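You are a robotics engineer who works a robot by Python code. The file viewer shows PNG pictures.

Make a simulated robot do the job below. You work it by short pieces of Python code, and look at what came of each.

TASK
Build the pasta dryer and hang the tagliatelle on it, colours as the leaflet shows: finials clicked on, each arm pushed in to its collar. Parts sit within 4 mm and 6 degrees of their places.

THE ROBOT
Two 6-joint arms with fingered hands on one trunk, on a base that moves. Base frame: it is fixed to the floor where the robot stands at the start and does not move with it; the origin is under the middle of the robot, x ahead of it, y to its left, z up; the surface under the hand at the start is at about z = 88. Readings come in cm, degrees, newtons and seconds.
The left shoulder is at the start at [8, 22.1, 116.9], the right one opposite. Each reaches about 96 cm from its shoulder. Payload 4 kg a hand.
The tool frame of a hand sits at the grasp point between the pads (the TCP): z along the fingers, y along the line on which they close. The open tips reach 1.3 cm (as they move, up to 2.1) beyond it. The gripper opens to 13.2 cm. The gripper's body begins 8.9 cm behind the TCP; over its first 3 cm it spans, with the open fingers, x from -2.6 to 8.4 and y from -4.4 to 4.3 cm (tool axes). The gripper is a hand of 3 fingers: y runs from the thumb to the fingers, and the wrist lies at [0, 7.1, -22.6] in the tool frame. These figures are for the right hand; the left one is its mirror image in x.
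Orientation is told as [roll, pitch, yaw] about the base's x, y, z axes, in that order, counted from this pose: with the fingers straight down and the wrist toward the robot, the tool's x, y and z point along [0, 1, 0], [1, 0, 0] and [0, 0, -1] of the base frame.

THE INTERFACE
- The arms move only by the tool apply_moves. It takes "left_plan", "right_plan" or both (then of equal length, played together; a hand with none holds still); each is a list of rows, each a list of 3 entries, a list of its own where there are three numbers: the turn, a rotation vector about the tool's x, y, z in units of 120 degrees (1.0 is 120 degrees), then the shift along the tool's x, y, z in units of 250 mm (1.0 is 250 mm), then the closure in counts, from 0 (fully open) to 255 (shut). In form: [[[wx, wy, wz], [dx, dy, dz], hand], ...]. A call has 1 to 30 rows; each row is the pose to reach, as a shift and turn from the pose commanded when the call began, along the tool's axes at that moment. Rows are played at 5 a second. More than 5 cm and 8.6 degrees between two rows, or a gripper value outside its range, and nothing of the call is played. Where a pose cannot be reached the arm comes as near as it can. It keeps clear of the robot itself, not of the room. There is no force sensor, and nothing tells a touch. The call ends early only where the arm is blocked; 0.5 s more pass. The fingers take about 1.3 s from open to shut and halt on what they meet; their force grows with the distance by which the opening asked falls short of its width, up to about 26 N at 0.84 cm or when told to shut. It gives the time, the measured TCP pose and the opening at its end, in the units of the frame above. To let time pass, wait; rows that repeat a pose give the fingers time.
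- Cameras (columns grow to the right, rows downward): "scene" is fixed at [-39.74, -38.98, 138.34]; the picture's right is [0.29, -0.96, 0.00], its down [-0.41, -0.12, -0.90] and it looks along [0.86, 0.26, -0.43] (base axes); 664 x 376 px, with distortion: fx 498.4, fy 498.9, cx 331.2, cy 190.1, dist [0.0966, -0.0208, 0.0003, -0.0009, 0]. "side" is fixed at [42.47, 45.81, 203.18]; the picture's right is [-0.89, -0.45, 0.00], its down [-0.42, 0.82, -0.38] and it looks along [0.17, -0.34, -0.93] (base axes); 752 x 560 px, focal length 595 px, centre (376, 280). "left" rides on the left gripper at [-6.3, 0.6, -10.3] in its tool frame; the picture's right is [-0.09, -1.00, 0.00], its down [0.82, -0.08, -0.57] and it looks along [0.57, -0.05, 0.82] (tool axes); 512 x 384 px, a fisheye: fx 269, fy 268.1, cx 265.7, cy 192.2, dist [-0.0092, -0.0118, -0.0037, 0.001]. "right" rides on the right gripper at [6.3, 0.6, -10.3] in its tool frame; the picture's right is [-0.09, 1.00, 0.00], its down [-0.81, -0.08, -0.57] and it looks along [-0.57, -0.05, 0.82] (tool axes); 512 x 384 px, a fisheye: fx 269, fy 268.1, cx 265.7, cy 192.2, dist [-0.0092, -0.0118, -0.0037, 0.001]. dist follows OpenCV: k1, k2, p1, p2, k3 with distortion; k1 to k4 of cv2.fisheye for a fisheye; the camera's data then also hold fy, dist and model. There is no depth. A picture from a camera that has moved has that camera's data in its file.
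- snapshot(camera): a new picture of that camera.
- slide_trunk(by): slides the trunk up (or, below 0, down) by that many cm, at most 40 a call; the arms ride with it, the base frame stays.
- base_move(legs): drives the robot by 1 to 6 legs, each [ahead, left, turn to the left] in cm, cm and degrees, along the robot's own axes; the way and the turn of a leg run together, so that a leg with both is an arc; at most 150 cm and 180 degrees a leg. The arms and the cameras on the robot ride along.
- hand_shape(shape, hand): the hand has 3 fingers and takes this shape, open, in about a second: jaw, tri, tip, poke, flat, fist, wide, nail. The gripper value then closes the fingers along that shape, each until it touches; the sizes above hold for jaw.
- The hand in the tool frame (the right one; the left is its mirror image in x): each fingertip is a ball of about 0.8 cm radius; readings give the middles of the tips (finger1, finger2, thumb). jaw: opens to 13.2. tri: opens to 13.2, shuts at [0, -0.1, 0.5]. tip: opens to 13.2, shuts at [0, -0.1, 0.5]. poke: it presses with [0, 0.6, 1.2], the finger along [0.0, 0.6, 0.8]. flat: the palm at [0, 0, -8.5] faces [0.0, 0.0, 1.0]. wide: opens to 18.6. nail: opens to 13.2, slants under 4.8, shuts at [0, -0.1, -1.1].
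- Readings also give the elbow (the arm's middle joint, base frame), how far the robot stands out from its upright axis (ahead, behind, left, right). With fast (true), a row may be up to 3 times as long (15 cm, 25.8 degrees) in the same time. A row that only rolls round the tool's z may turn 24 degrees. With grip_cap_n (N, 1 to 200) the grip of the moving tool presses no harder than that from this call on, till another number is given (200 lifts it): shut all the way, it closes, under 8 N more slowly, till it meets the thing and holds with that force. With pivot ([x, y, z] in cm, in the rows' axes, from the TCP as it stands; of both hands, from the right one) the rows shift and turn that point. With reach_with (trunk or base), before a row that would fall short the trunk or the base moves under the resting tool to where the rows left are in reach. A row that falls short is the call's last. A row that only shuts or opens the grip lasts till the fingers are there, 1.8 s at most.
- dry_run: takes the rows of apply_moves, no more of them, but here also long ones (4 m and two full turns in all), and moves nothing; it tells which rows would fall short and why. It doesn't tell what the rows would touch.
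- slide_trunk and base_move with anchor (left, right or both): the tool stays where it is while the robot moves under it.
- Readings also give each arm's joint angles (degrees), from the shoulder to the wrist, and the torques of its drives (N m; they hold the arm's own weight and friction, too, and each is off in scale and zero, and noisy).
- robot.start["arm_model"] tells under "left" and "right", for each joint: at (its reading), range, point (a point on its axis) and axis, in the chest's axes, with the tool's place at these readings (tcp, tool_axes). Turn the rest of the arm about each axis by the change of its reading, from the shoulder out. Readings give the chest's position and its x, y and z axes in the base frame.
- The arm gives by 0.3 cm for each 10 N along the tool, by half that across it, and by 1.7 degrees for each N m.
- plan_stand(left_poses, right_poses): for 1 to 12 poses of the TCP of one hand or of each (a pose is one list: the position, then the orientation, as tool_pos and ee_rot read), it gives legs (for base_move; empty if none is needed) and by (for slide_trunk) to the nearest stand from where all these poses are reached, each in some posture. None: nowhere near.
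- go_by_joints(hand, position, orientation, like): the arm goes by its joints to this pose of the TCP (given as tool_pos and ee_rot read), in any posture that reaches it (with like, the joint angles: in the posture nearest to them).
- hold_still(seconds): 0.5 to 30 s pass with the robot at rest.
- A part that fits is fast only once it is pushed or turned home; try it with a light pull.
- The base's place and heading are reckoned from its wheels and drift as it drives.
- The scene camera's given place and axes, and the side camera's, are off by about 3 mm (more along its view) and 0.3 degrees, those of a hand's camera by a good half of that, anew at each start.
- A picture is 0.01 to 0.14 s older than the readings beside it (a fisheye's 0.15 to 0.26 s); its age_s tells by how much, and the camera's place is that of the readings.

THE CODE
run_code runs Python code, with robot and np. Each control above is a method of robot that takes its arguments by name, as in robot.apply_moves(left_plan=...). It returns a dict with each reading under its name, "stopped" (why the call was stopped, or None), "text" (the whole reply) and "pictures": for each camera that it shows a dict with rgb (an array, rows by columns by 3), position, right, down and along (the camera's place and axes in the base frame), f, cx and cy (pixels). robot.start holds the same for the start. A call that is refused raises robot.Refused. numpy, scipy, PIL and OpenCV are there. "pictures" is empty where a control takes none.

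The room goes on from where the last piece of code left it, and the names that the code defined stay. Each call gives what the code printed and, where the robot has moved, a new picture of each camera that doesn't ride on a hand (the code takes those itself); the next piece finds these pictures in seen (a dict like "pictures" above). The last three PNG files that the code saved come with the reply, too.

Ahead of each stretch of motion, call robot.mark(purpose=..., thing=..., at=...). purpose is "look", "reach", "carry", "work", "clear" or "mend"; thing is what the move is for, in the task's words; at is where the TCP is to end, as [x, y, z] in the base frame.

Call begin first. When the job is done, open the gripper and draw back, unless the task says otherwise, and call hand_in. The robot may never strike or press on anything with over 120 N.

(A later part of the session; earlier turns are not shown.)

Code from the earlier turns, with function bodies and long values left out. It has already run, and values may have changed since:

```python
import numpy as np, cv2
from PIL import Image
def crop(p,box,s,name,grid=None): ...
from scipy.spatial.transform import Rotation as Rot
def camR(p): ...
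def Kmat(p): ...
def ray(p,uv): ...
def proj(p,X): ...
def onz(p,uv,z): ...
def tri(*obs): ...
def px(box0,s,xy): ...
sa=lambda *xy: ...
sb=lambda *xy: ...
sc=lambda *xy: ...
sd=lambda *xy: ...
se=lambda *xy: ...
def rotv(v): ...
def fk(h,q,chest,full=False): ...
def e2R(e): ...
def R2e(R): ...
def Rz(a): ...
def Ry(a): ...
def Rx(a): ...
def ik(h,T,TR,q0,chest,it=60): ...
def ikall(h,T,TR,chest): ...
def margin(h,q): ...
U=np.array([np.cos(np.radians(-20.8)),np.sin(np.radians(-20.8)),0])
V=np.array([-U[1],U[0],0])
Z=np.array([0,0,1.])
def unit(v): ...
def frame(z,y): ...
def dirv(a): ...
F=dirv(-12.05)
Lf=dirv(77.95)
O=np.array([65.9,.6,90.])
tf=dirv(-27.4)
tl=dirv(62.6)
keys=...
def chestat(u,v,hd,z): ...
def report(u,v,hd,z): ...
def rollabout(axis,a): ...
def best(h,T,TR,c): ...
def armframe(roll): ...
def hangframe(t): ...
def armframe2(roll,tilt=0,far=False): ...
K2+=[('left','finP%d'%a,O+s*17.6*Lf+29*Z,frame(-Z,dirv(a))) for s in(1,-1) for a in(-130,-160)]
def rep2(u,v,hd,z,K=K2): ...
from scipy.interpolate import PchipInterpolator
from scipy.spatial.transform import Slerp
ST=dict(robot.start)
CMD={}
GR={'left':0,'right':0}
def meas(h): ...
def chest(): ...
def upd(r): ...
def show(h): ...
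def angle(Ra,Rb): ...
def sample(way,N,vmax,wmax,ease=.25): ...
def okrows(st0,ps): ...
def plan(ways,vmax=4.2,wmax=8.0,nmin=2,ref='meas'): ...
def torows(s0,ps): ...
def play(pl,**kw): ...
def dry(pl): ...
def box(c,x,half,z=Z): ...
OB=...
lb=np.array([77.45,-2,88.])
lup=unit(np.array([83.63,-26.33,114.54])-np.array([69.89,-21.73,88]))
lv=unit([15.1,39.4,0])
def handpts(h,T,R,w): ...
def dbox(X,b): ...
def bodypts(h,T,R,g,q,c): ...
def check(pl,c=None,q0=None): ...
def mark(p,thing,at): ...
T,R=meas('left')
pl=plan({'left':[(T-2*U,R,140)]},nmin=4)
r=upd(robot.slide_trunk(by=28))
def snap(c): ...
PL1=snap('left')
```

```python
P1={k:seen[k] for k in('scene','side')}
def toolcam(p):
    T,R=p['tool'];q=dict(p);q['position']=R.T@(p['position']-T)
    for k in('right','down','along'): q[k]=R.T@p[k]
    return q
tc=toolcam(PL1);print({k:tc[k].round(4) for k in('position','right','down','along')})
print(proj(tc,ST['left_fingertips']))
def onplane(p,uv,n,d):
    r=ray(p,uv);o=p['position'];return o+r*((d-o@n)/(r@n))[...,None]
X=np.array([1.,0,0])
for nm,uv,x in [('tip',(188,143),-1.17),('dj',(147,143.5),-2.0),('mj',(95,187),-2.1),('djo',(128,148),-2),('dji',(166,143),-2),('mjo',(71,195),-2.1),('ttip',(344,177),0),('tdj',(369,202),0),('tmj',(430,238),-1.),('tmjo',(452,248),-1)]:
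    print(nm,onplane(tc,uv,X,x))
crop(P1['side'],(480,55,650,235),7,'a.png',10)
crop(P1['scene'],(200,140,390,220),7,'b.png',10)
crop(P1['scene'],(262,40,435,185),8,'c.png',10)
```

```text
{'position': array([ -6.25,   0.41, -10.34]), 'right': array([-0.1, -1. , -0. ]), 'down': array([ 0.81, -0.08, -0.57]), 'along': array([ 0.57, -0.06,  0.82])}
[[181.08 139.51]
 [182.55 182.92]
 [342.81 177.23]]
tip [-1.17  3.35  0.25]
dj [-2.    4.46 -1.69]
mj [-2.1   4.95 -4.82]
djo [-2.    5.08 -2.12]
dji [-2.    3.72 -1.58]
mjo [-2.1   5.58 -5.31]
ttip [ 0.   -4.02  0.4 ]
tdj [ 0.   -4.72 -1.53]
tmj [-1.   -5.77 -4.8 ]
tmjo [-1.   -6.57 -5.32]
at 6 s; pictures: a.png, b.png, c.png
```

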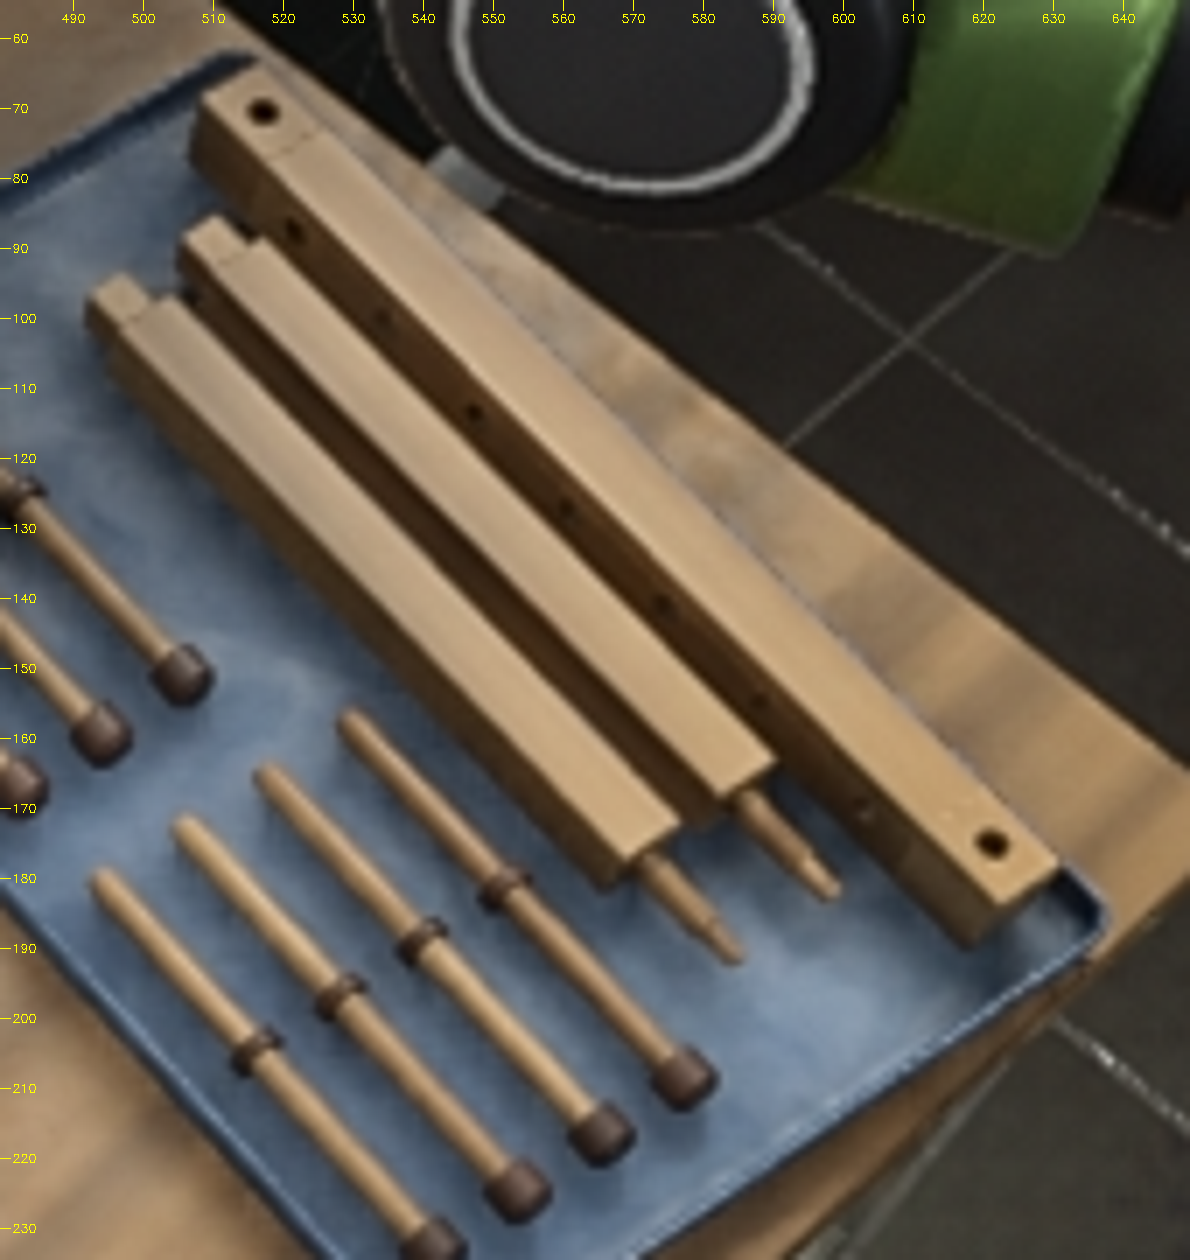

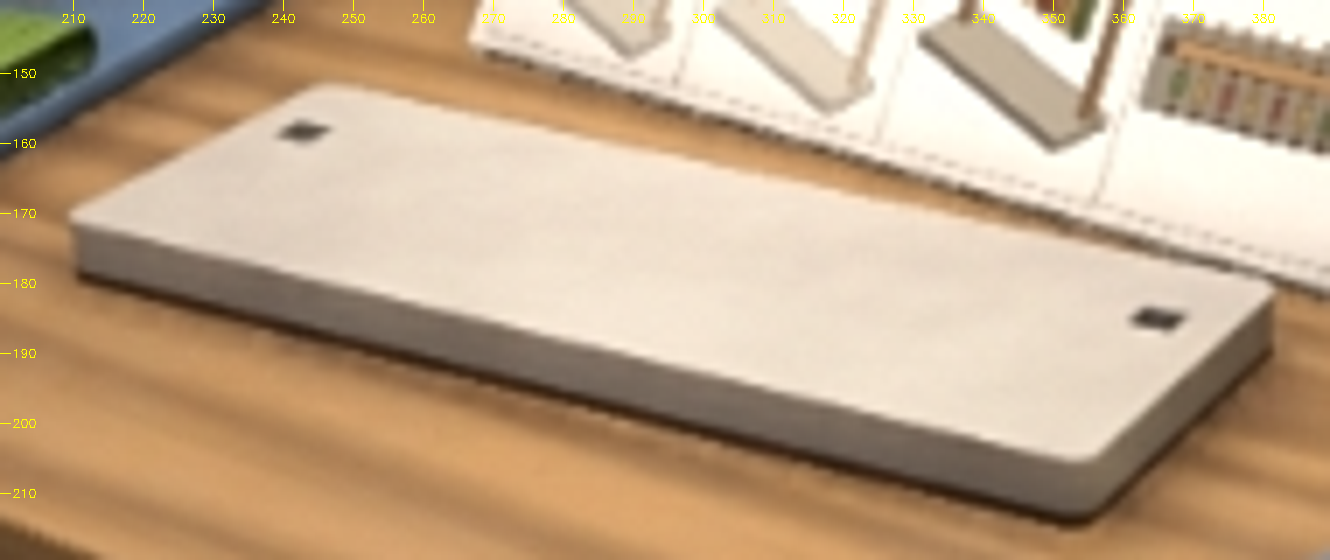

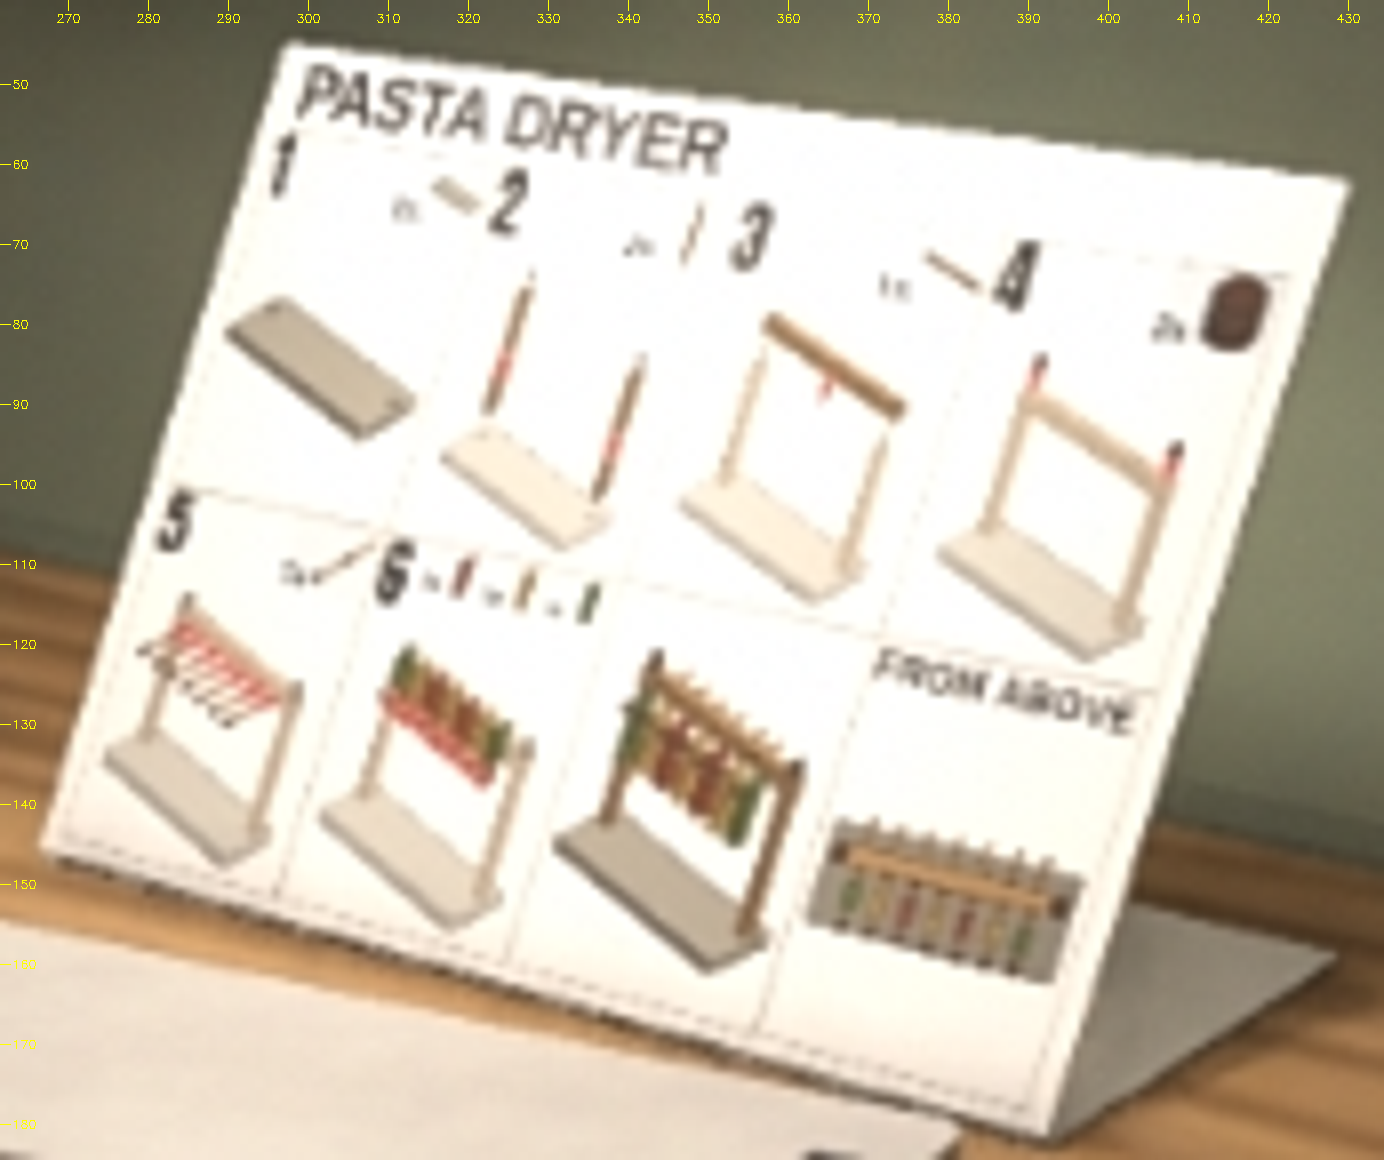

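```python
S=P1['side'];C=P1['scene']
sf=lambda *xy:px((480,55),7,xy); sg=lambda *xy:px((200,140),7,xy)
pts={'p1a':(sf(619,858),sb(580,457)),'p1b':(sf(681,822),sb(636,477)),'p2a':(sf(716,798),sb(683,498)),'p2b':(sf(777,761),sb(741,523)),
'p1d':(sf(171,293),sb(982,225)),'p2d':(sf(265,236),sb(1081,258)),'pin1':(sf(737,957),sb(533,541)),'pin2':(sf(834,893),sb(638,591)),
'b1':(sf(997,905),sb(657,637)),'b2':(sf(1060,862),sb(733,672)),'b3':(sf(199,98),sb(1178,220)),'b4':(sf(256,62),sb(1246,242)),'b1low':(sf(967,950),sb(651,708)),
'h1':(sf(992,843),sb(724,629)),'h2':(sf(262,111),sb(1193,245)),'sockL':(sc(206,907),sg(303,131)),'sockR':(sc(848,187),sg(1157,319))}
for k,(a,b) in pts.items():
    X,e=tri((S,a),(C,b));print(k,X,e,'along',round(X@tf,2),'across',round(X@tl,2))
```

```text
p1a [ 36.8  -35.72  90.6 ] [0.6, 0.75] along 49.11 across -14.78
p1b [ 35.55 -37.65  90.92] [0.43, 0.55] along 48.89 across -17.07
p2a [ 34.89 -39.2   90.76] [0.08, 0.11] along 49.01 across -18.74
p2b [ 33.64 -41.13  91.  ] [0.29, 0.38] along 48.79 across -21.04
p1d [ 57.65 -49.22  91.29] [0.17, 0.19] along 73.83 across -17.17
p2d [ 55.74 -52.74  91.35] [0.07, 0.09] along 73.76 across -21.17
pin1 [ 32.26 -34.63  89.83] [0.28, 0.36] along 44.58 across -15.9
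pin2 [ 30.33 -38.18  89.91] [0.21, 0.28] along 44.5 across -19.94
b1 [ 25.86 -38.93  91.45] [0.16, 0.22] along 40.88 across -22.66
b2 [ 24.63 -41.2   91.59] [0.18, 0.25] along 40.83 across -25.24
b3 [ 59.81 -56.6   91.7 ] [0.63, 0.75] along 79.15 across -22.73
b4 [ 58.67 -58.92  91.67] [0.72, 0.87] along 79.21 across -25.31
b1low [ 25.81 -38.98  88.81] [0.03, 0.05] along 40.85 across -22.73
h1 [ 26.72 -40.86  91.6 ] [0.29, 0.41] along 42.53 across -23.98
h2 [ 57.69 -56.96  91.74] [0.83, 1.01] along 77.43 across -24.02
sockL [69.36 18.06 90.29] [1.07, 0.83] along 53.27 across 47.96
sockR [ 62.03 -16.2   90.47] [0.88, 0.82] along 62.53 across 14.17
at 6 s; pictures: none, as the robot has not moved
```

```python
def tray(al,ac,z): return al*tf+ac*tl+z*Z
def tiltf(t,fw,y): return frame(-Z*np.cos(np.radians(t))+fw*np.sin(np.radians(t)),y)
Rp=tiltf(12,tf,tl); Tg=tray(61.2,-15.92,90.6); Th=Tg-17*Rp[:,2]
for T in(Tg,Th,Tg-8*Rp[:,2],Tg-12*Rp[:,2]):
    q=best('right',T,Rp,chest());print(T,q,margin('right',q))
```

```text
[ 47.01 -42.3   90.6 ] [ 17.21   3.08   0.   101.66 -41.94 -98.57 -84.29] 16.43316396347538
[ 43.87 -40.67 107.23] [  16.27    8.22    0.    125.71  -49.65 -119.77 -105.72] -4.773322561249017
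[ 45.53 -41.53  98.43] [  16.79    3.79    0.    114.35  -44.25 -108.64  -93.4 ] 6.358415933880806
[ 44.79 -41.15 102.34] [  16.57    5.26    0.    119.77  -46.21 -113.63  -98.5 ] 1.3663064448336684
at 6 s; pictures: none, as the robot has not moved
```

```python
Rh=tiltf(24,tf,tl); Th=tray(58.5,-15.9,105)
q=best('right',Th,Rh,chest());print(q,margin('right',q))
mark('reach','first post',Tg)
try:
    r=upd(robot.go_by_joints(hand='right',position=list(map(float,Th)),orientation=list(map(float,R2e(Rh))),like=list(map(float,q))))
    CMD['right']=(Th,Rh);show('right');print(Th,R2e(Rh))
    PR1=snap('right');crop(PR1,(0,0,512,384),2.5,'a.png',20)
except robot.Refused as e: print('refused',e)
```

```text
[  15.     -0.23    0.    128.61  -46.83 -107.7   -92.12] 7.3012477458103575
right t 14.4 pos [44.7, -40.98, 105.01] rot [-24.0, -0.2, 62.8] w 13.19 q [15.2, -0.5, 0.0, 128.9, -46.6, -107.5, -92.2] 
   tips [[1.19, 7.5, 0.51], [-1.17, 7.45, 0.52], [0.01, -7.53, 0.38]] tq [-0.16, 8.01, -0.66, 5.44, -0.38, 0.4, 0.01]
[ 44.62 -41.04 105.  ] [-24.    0.   62.6]
at 14 s; pictures: scene, side, a.png
```

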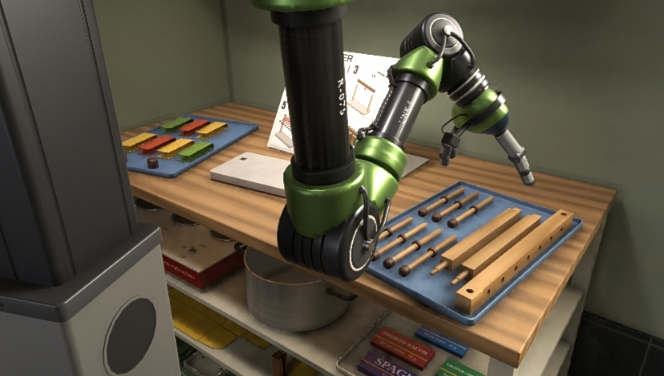

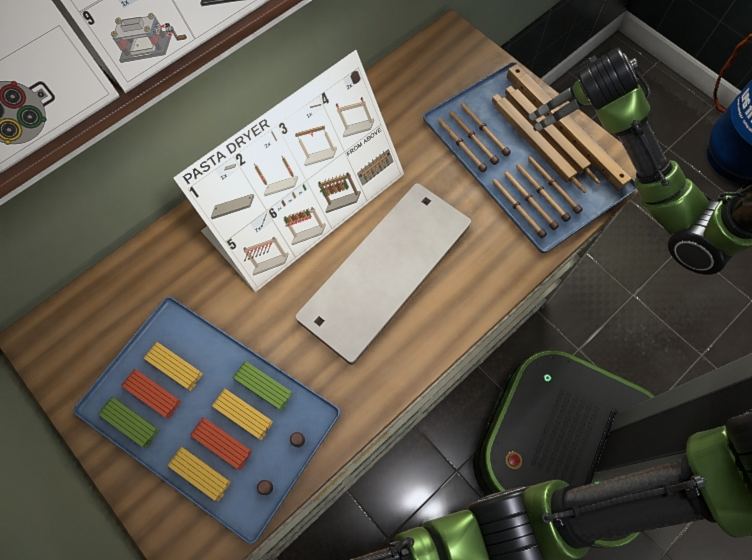

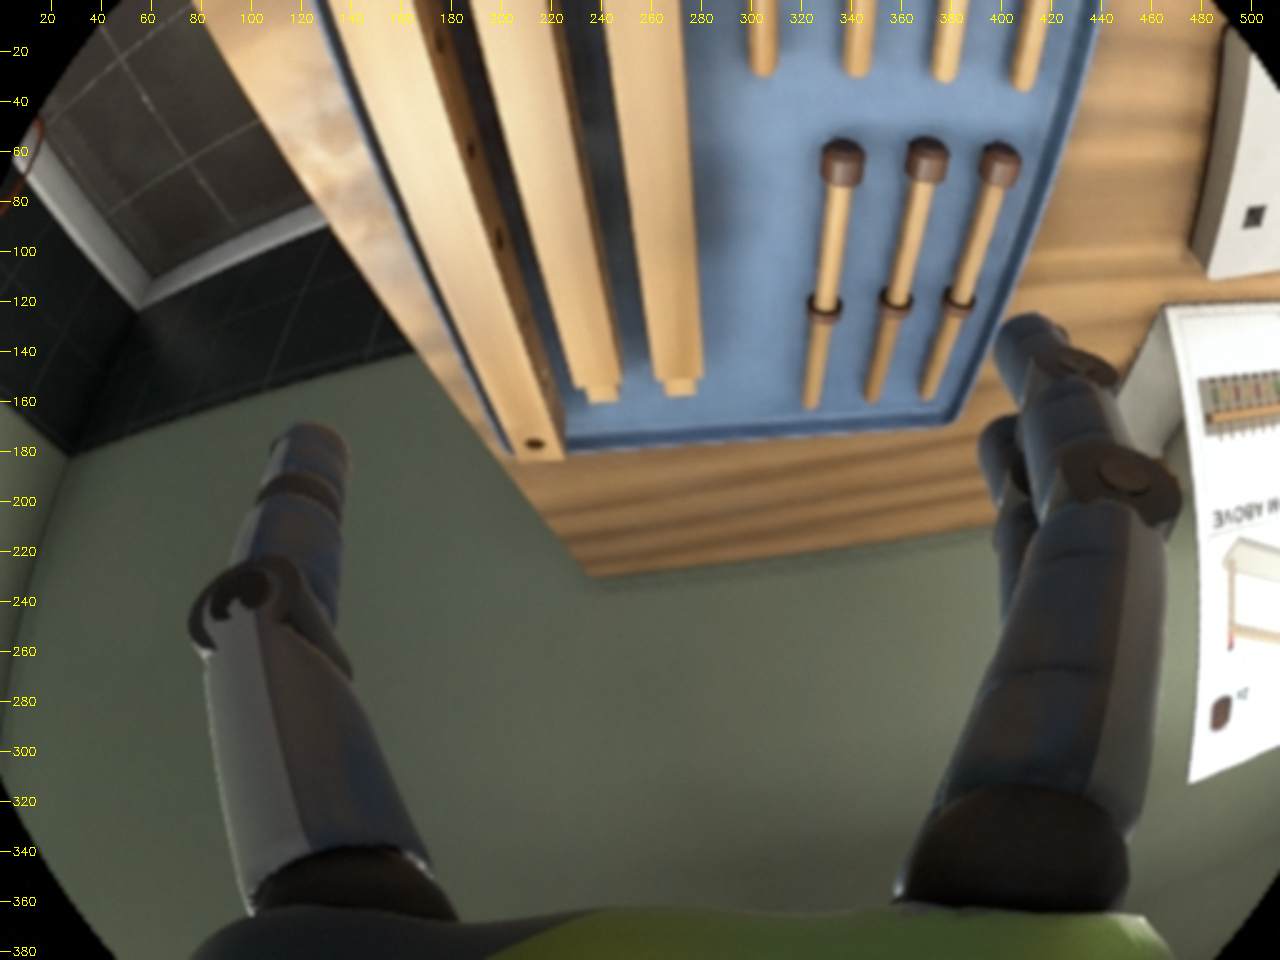

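```python
def boxedges(c,A,half):
    E=[]
    for i in range(3):
        j,k=(i+1)%3,(i+2)%3
        for a in(-1,1):
            for b in(-1,1):
                m=c+a*half[j]*A[:,j]+b*half[k]*A[:,k];E.append(np.linspace(m-half[i]*A[:,i],m+half[i]*A[:,i],25))
    return E
def circ(c,n,r):
    n=unit(n);a=unit(np.cross(n,[.3,.5,.8]));b=np.cross(n,a);t=np.linspace(0,2*np.pi,40)
    return c+r*(np.outer(np.cos(t),a)+np.outer(np.sin(t),b))
def overlay(p,curves,box_,s,name,grid=20,col=(0,255,0),gamma=1):
    rgb=p['rgb'] if gamma==1 else (255*(p['rgb']/255.)**gamma).astype(np.uint8)
    crop(rgb,box_,s,name,grid);a=np.array(Image.open(name))
    for cv in curves:
        cv=np.array(cv,float).reshape(-1,3);uv=(proj(p,cv)+.5-np.array(box_[:2]))*s-.5
        if len(cv)==1: cv2.drawMarker(a,tuple(int(round(v)) for v in uv[0]),col,cv2.MARKER_CROSS,9,1)
        else: cv2.polylines(a,[np.round(uv*16).astype(np.int32)],False,col,1,cv2.LINE_AA,4)
    Image.fromarray(a).save(name)
TA=np.c_[tf,tl,Z]
cur=boxedges(tray(61.2,-15.92,89.75),TA,(12.3,1.1,1.1))+boxedges(tray(61.2,-19.9,89.75),TA,(12.3,1.1,1.1))+boxedges(tray(60,-24,90.1),TA,(19.15,1.3,1.4))
cur+=[[x] for x in([54.78,-30.36,89.4],[53.15,-33.36,89.44],[62.06,-34.11,89.48],[60.47,-37.16,89.53],[59,-40.45,89.53],[62.03,-16.2,90.4],[57.69,-56.96,91.7],[51.17,-28.45,89.44])]
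overlay(PR1,cur,(120,0,512,200),3.5,'a.png')
print(toolcam(PR1)['position'])
g=200
pl=plan({'right':[(Tg-4.5*Rp[:,2],Rp,g)]},vmax=3);check(pl);play(pl);show('right')
PR2=snap('right');overlay(PR2,cur,(0,0,512,384),2.5,'b.png');print(toolcam(PR2)['position'])
```

```text
[  6.24   0.55 -10.32]
right N 5 margin 7 maxdq 5 min|q6| 104 qend [  17.    3.    0.  109.  -43. -104.  -89.] {'table': (5.5, 5, 0)}
 arm-arm 39.4 0
right N 5 at [ 46.04 -41.87  94.95] err [-0.14 -0.   -0.05] ang [-0.44  0.23 -0.1 ] w 3.89 t 16.0
right t 16.0 pos [46.04, -41.87, 94.95] rot [-12.0, 0.5, 62.5] w 3.89 q [17.0, 2.7, 0.0, 109.5, -43.4, -104.1, -89.3] 
   tips [[1.19, 2.93, 0.63], [-1.19, 2.89, 0.56], [-0.06, -2.96, 0.47]] tq [-0.38, 10.08, -0.67, 5.68, -0.55, 0.18, 0.01]
[  6.28   0.51 -10.17]
at 16 s; pictures: scene, side, a.png, b.png
```

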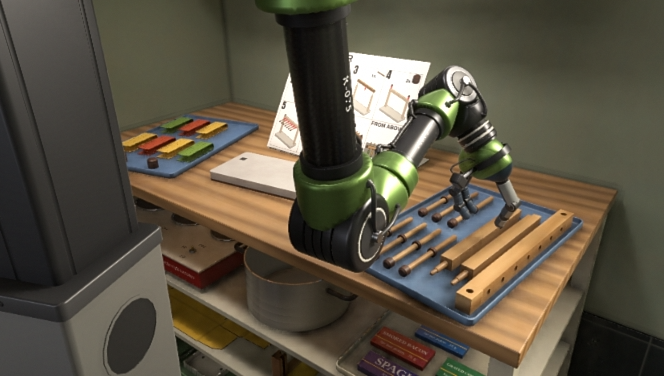

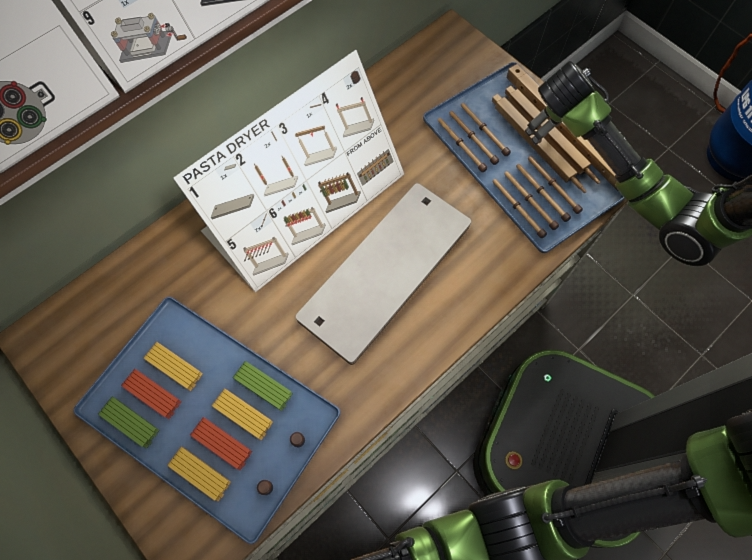

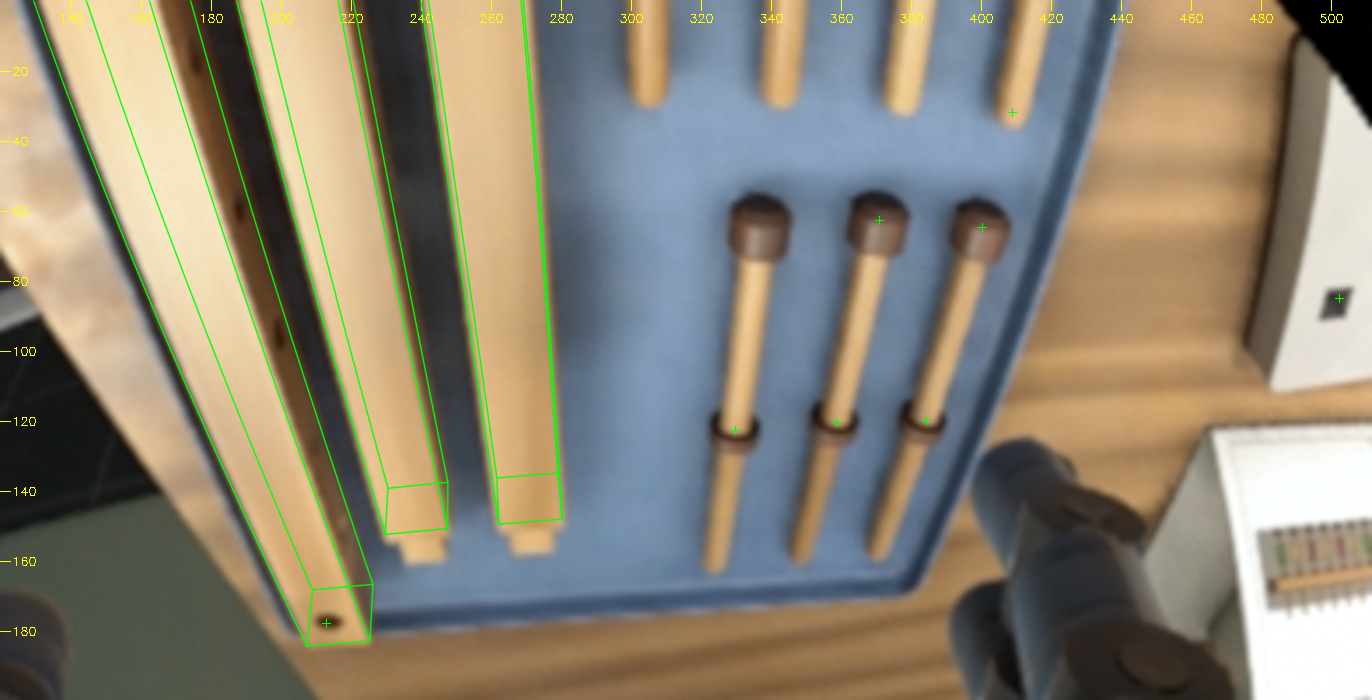

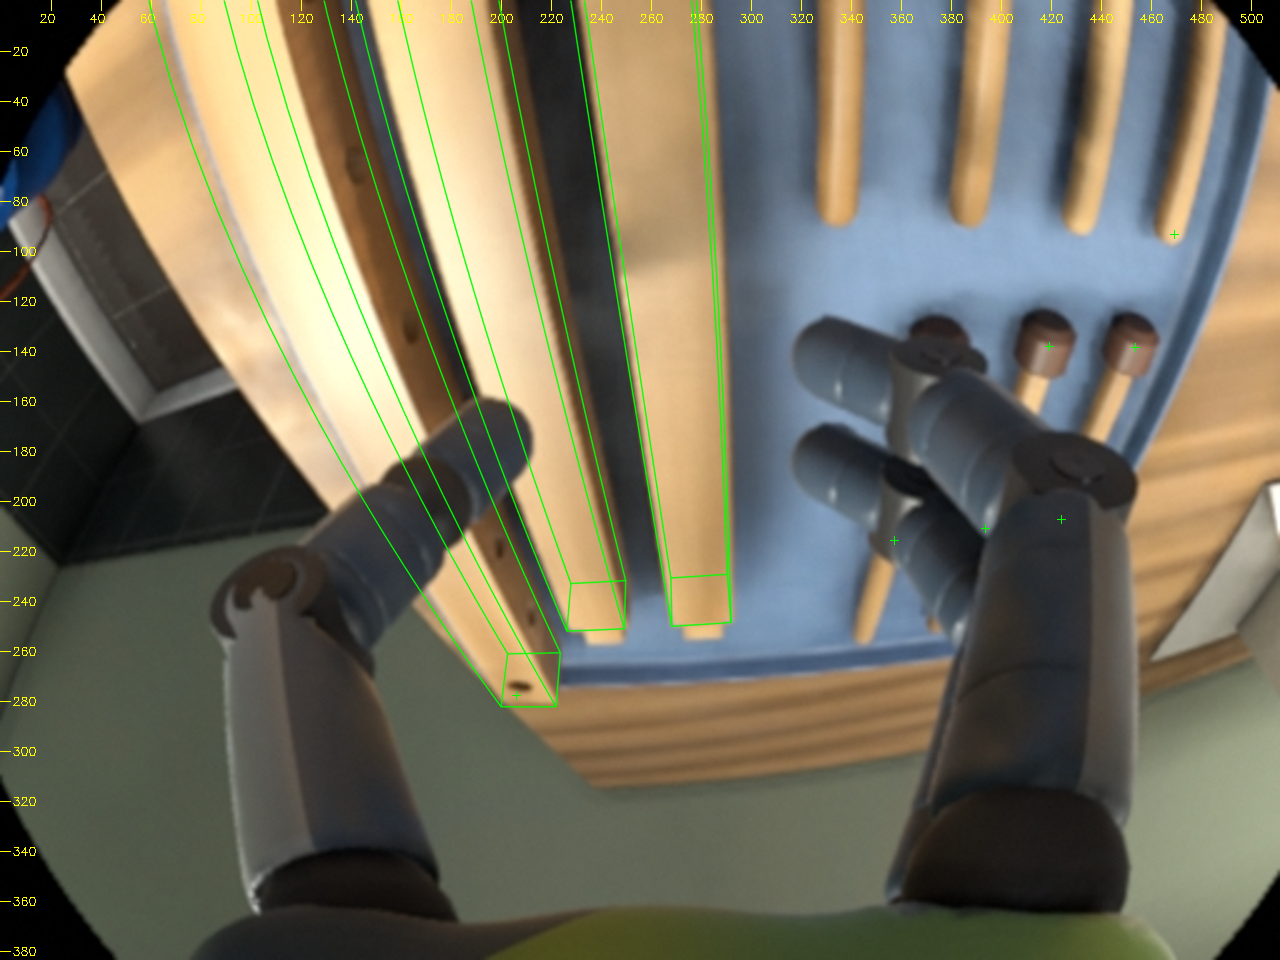

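```python
def snap(c):
    r=upd(robot.snapshot(camera=c));p=r['pictures'][c]
    if c in GR: p['tool']=meas(c);p['tips']=np.array(ST[c+'_fingertips'])
    return p
for i in range(3):
    PR2=snap('right');show('right');print(toolcam(PR2)['position'],PR2['position'],PR2['along'].round(4).tolist(),PR2['age_s'])
print(robot.snapshot(camera='right')['text'])
T,R=meas('right')
overlay(PR2,cur+[circ(T+R@t,T+R@t-PR2['position'],.8) for t in PR2['tips']],(80,60,460,300),3.5,'b.png')
```

```text
right t 16.0 pos [46.04, -41.87, 94.95] rot [-12.0, 0.5, 62.5] w 3.89 q [17.0, 2.7, 0.0, 109.5, -43.4, -104.1, -89.3] 
   tips [[1.19, 2.93, 0.63], [-1.19, 2.89, 0.56], [-0.06, -2.96, 0.47]] tq [-0.38, 10.08, -0.67, 5.68, -0.55, 0.18, 0.01]
[  6.28   0.51 -10.17] [ 38.99 -37.54 103.59] [0.6211, -0.3901, -0.6796] 0.214
right t 16.0 pos [46.04, -41.87, 94.95] rot [-12.0, 0.5, 62.5] w 3.89 q [17.0, 2.7, 0.0, 109.5, -43.4, -104.1, -89.3] 
   tips [[1.19, 2.93, 0.63], [-1.19, 2.89, 0.56], [-0.06, -2.96, 0.47]] tq [-0.38, 10.08, -0.67, 5.68, -0.55, 0.18, 0.01]
[  6.28   0.51 -10.17] [ 38.99 -37.54 103.59] [0.6211, -0.3901, -0.6796] 0.214
right t 16.0 pos [46.04, -41.87, 94.95] rot [-12.0, 0.5, 62.5] w 3.89 q [17.0, 2.7, 0.0, 109.5, -43.4, -104.1, -89.3] 
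   tips [[1.19, 2.93, 0.63], [-1.19, 2.89, 0.56], [-0.06, -2.96, 0.47]] tq [-0.38, 10.08, -0.67, 5.68, -0.55, 0.18, 0.01]
[  6.28   0.51 -10.17] [ 38.99 -37.54 103.59] [0.6211, -0.3901, -0.6796] 0.214
taken
at 16 s; pictures: b.png
```

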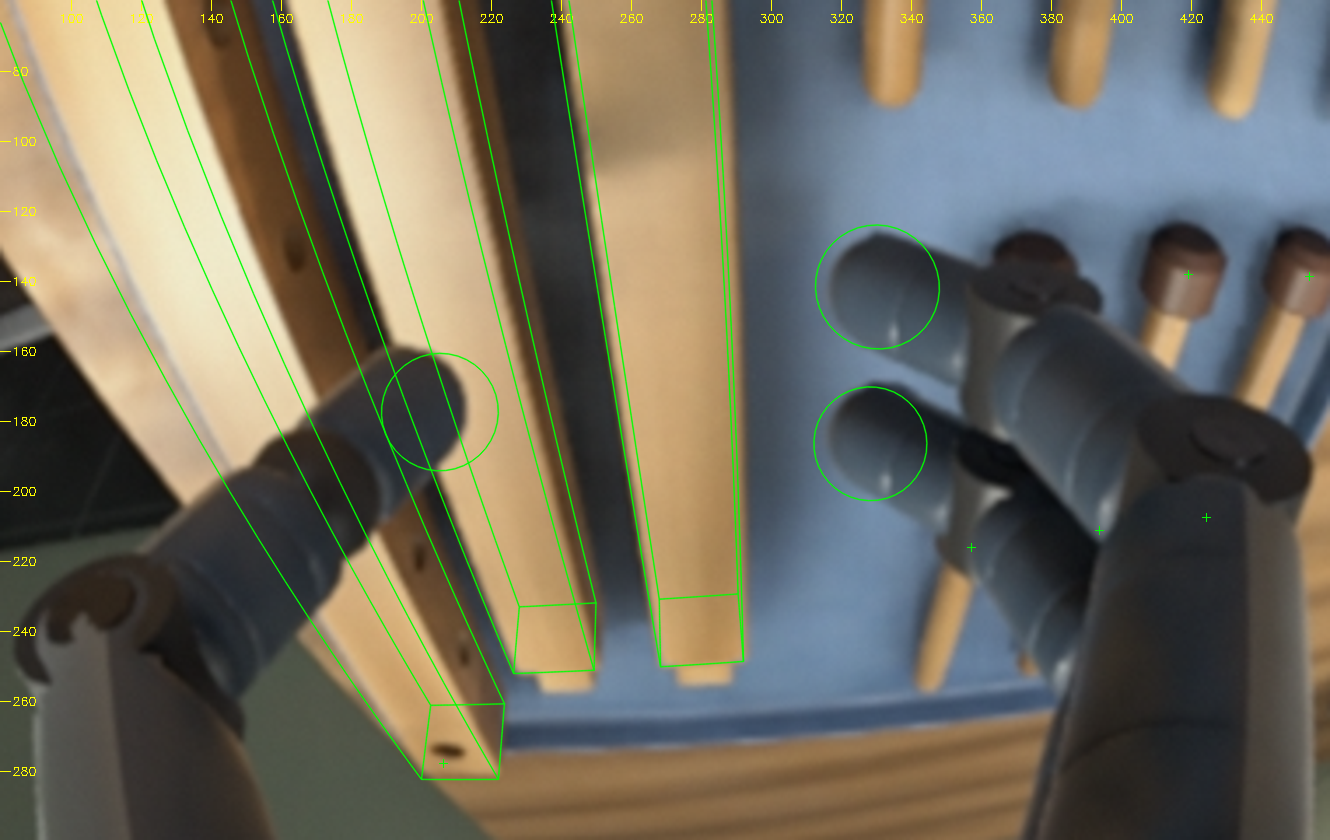

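```python
r=upd(robot.hold_still(seconds=0.5));show('right')
PR2b=snap('right');print(toolcam(PR2b)['position'],PR2b['position'],PR2b['along'].round(4).tolist(),PR2b['age_s'])
T,R=meas('right')
overlay(PR2b,cur+[circ(T+R@t,T+R@t-PR2b['position'],.8) for t in PR2b['tips']],(80,60,460,300),3.5,'b.png')
```

```text
right t 16.6 pos [46.05, -41.87, 94.96] rot [-12.0, 0.5, 62.5] w 2.86 q [17.0, 2.7, 0.0, 109.5, -43.4, -104.1, -89.3] 
   tips [[1.26, 2.11, 0.4], [-1.2, 2.09, 0.47], [-0.03, -1.94, 0.25]] tq [-0.79, 10.52, -0.28, 6.0, -0.55, 0.07, -0.03]
[  6.29   0.51 -10.16] [ 38.99 -37.54 103.59] [0.6212, -0.3902, -0.6795] 0.223
at 17 s; pictures: scene, side, b.png
```

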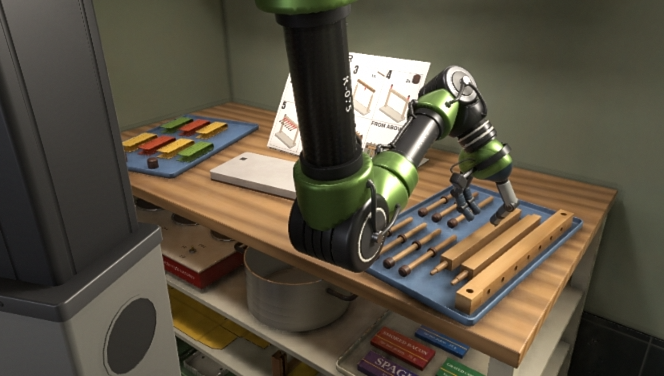

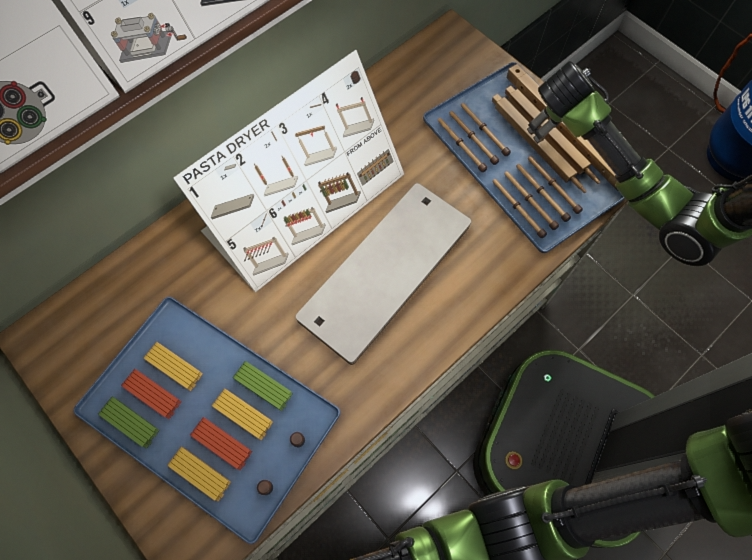

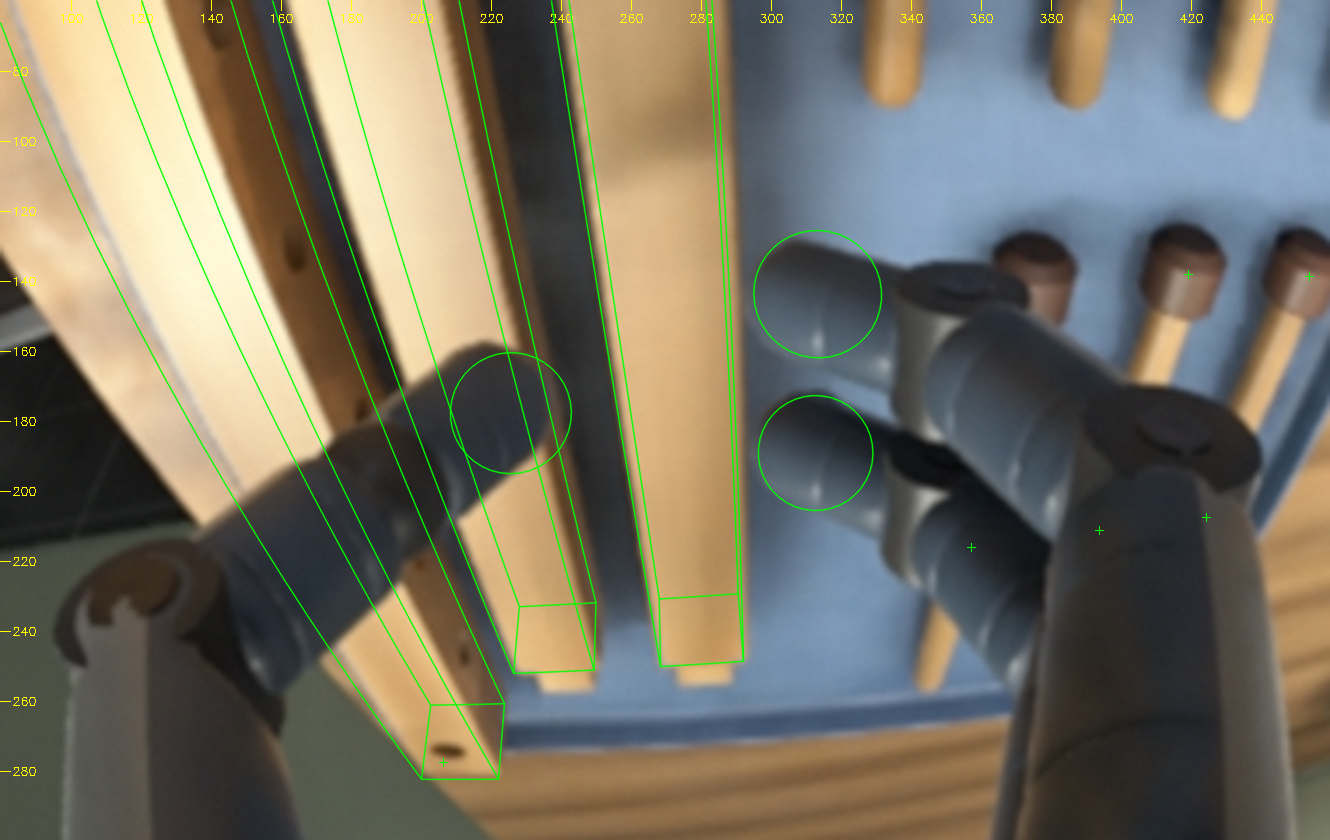

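```python
from scipy.ndimage import map_coordinates,gaussian_filter1d
def lin(p): 
    if 'lin' not in p: p['lin']=(p['rgb']/255.)**2.2
    return p['lin']
def samp(p,X,linear=False):
    uv=proj(p,X);im=lin(p) if linear else p['rgb'].astype(float)
    return np.stack([map_coordinates(im[...,c],[uv[:,1],uv[:,0]],order=1,mode='nearest') for c in range(3)],-1)
def rectify(p,o,ex,ey,xr,yr,res=.025):
    xs=np.arange(xr[0],xr[1],res);ys=np.arange(yr[0],yr[1],res)
    X=o+xs[None,:,None]*ex+ys[:,None,None]*ey
    return samp(p,X.reshape(-1,3)).reshape(len(ys),len(xs),3).astype(np.uint8),xs,ys
import matplotlib;matplotlib.use('Agg');import matplotlib.pyplot as plt
fig,ax=plt.subplots(2,1,figsize=(14,10))
ac=np.arange(-27,-12,.02)
for k,p in enumerate((PR1,PR2b)):
    for al in(56,58.5,70):
        v=samp(p,np.array([tray(al,a,90.85) for a in ac]));ax[k].plot(ac,v[:,0],label=str(al))
    ax[k].set_xticks(np.arange(-27,-12,.5));ax[k].grid();ax[k].legend()
plt.tight_layout();plt.savefig('a.png');plt.close()
tc=toolcam(PR2b)
for nm,uv,x in [('ttip',(220,177),0),('tdj',(187,199),0),('tmj',(122,232),1.),('f1',(312,144),1.2),('dj',(355,143),2.0),('mj',(414,185),2.1)]: print(nm,onplane(tc,uv,np.array([1.,0,0]),x))
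```

```text
Traceback (most recent call last):
  File "code20", line 13, in <module>
    import matplotlib;matplotlib.use('Agg');import matplotlib.pyplot as plt
    ^^^^^^^^^^^^^^^^^
ModuleNotFoundError: No module named 'matplotlib'
at 17 s; pictures: none, as the robot has not moved
```

```python
def rview(p,o,ex,ey,xr,yr,res=.02,step=1):
    a,xs,ys=rectify(p,o,ex,ey,xr,yr,res);a=np.ascontiguousarray(a)
    for x in np.arange(np.ceil(xr[0]),xr[1],step):
        X=int(round((x-xr[0])/res));cv2.line(a,(X,0),(X,14),(0,255,0),1);cv2.putText(a,'%g'%x,(X-10,26),0,.4,(0,255,0),1)
    for y in np.arange(np.ceil(yr[0]),yr[1],step):
        Y=int(round((y-yr[0])/res));cv2.line(a,(0,Y),(14,Y),(0,255,0),1);cv2.putText(a,'%g'%y,(16,Y+4),0,.4,(0,255,0),1)
    return a
def edges(p,o,e,rng,ch=0,thr=8,res=.01):
    t=np.arange(rng[0],rng[1],res);v=samp(p,o+t[:,None]*e)
    v=v[:,ch] if np.isscalar(ch) else v@np.array(ch,float)
    d=gaussian_filter1d(v,.04/res,order=1)/res*.1;a=np.abs(d)
    return [(round(float(t[i]),2),int(d[i])) for i in range(1,len(t)-1) if a[i]>thr and a[i]>=a[max(0,i-int(.15/res)):i+int(.15/res)].max()]
for nm,p in(('1',PR1),('2',PR2b),('S',S)):
    for al in(56,58.5,66,71): print(nm,al,edges(p,tray(al,0,90.85),tl,(-26.5,-13.5),thr=12 if nm!='S' else 7))
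tc=toolcam(PR2b)
for nm,uv,x in [('ttip',(220,177),0),('tdj',(187,199),0),('tmj',(122,232),1.),('f1',(312,144),1.2),('dj',(355,143),2.0),('mj',(414,185),2.1)]: print(nm,onplane(tc,uv,np.array([1.,0,0]),x))
Image.fromarray(np.hstack([rview(p,tray(0,0,90.85),tl,tf,(-27,-3),(54,80),.035) for p in(PR1,PR2b)])).save('a.png')
```

```text
1 56 [(-25.99, -41), (-25.51, 70), (-22.76, -52), (-22.4, -15), (-21.87, -15), (-20.98, 80), (-18.66, -52), (-18.27, -20), (-17.01, 72), (-14.67, -54)]
1 58.5 [(-25.97, -41), (-25.51, 67), (-22.78, -49), (-21.88, -15), (-21.0, 80), (-18.67, -54), (-18.3, -16), (-17.02, 75), (-14.68, -39)]
1 66 [(-26.02, -41), (-25.57, 56), (-22.8, -45), (-21.92, -15), (-21.05, 60), (-18.7, -40), (-17.08, 55), (-14.74, -31)]
1 71 [(-26.03, -29), (-25.63, 47), (-22.87, -40), (-21.1, 50), (-18.78, -30), (-17.09, 46), (-14.7, -29)]
2 56 [(-25.38, 28), (-22.72, -61), (-22.16, -16), (-21.45, -12), (-20.79, 104), (-18.55, -66), (-18.03, -27), (-16.9, 81), (-14.63, -55)]
2 58.5 [(-25.39, 22), (-22.74, -59), (-22.39, -17), (-21.44, -12), (-20.81, 106), (-18.57, -61), (-18.04, -25), (-16.92, 74), (-14.66, -36)]
2 66 [(-26.03, -20), (-20.8, 20), (-19.83, 44), (-18.59, -46), (-18.09, -27), (-16.99, 78), (-14.71, -44)]
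2 71 [(-24.77, 40), (-22.81, -42), (-20.9, 55), (-18.62, -33), (-17.02, 52), (-14.72, -32)]
S 56 [(-25.98, 10), (-23.28, -30), (-21.32, 33), (-18.88, -29), (-17.27, 37), (-14.91, -31)]
S 58.5 [(-25.99, 7), (-23.39, -33), (-21.3, 36), (-18.91, -31), (-17.31, 35), (-14.92, -27)]
S 66 [(-26.08, 7), (-23.43, -35), (-21.42, 33), (-18.98, -29), (-17.31, 35), (-14.93, -26)]
S 71 [(-26.15, 11), (-23.45, -32), (-21.43, 34), (-19.03, -31), (-17.42, 28), (-15.0, -24)]
ttip [ 0.   -2.2   0.29]
tdj [ 0.   -3.44 -1.27]
tmj [ 1.   -4.86 -4.33]
f1 [1.2  2.07 0.49]
dj [ 2.    3.46 -1.31]
mj [ 2.1   4.4  -4.41]
at 17 s; pictures: a.png
```

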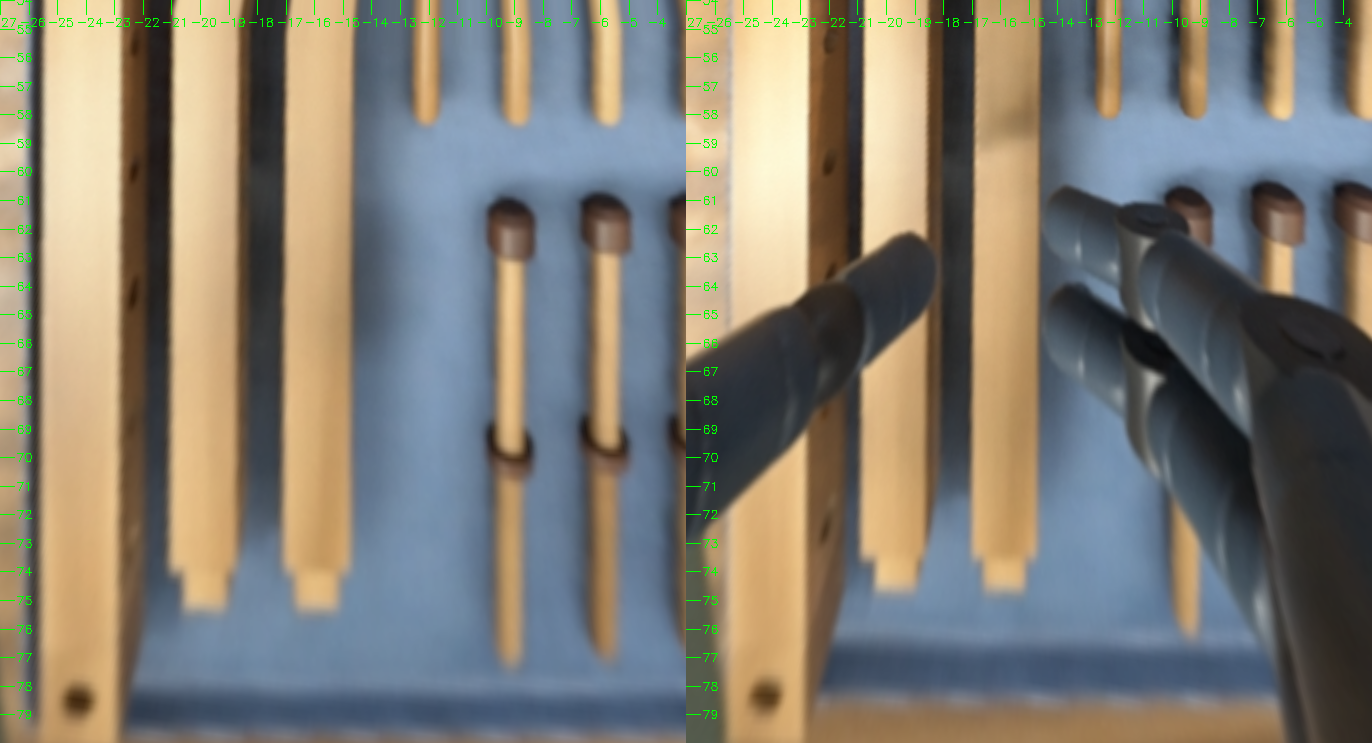

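```python
crop(PR1,(160,10,430,240),5,'a.png',10)
crop(PR2b,(130,70,490,325),3.8,'b.png',10)
crop(PR1,(440,60,512,330),4.5,'c.png',10)
```

```text
at 17 s; pictures: a.png, b.png, c.png
```

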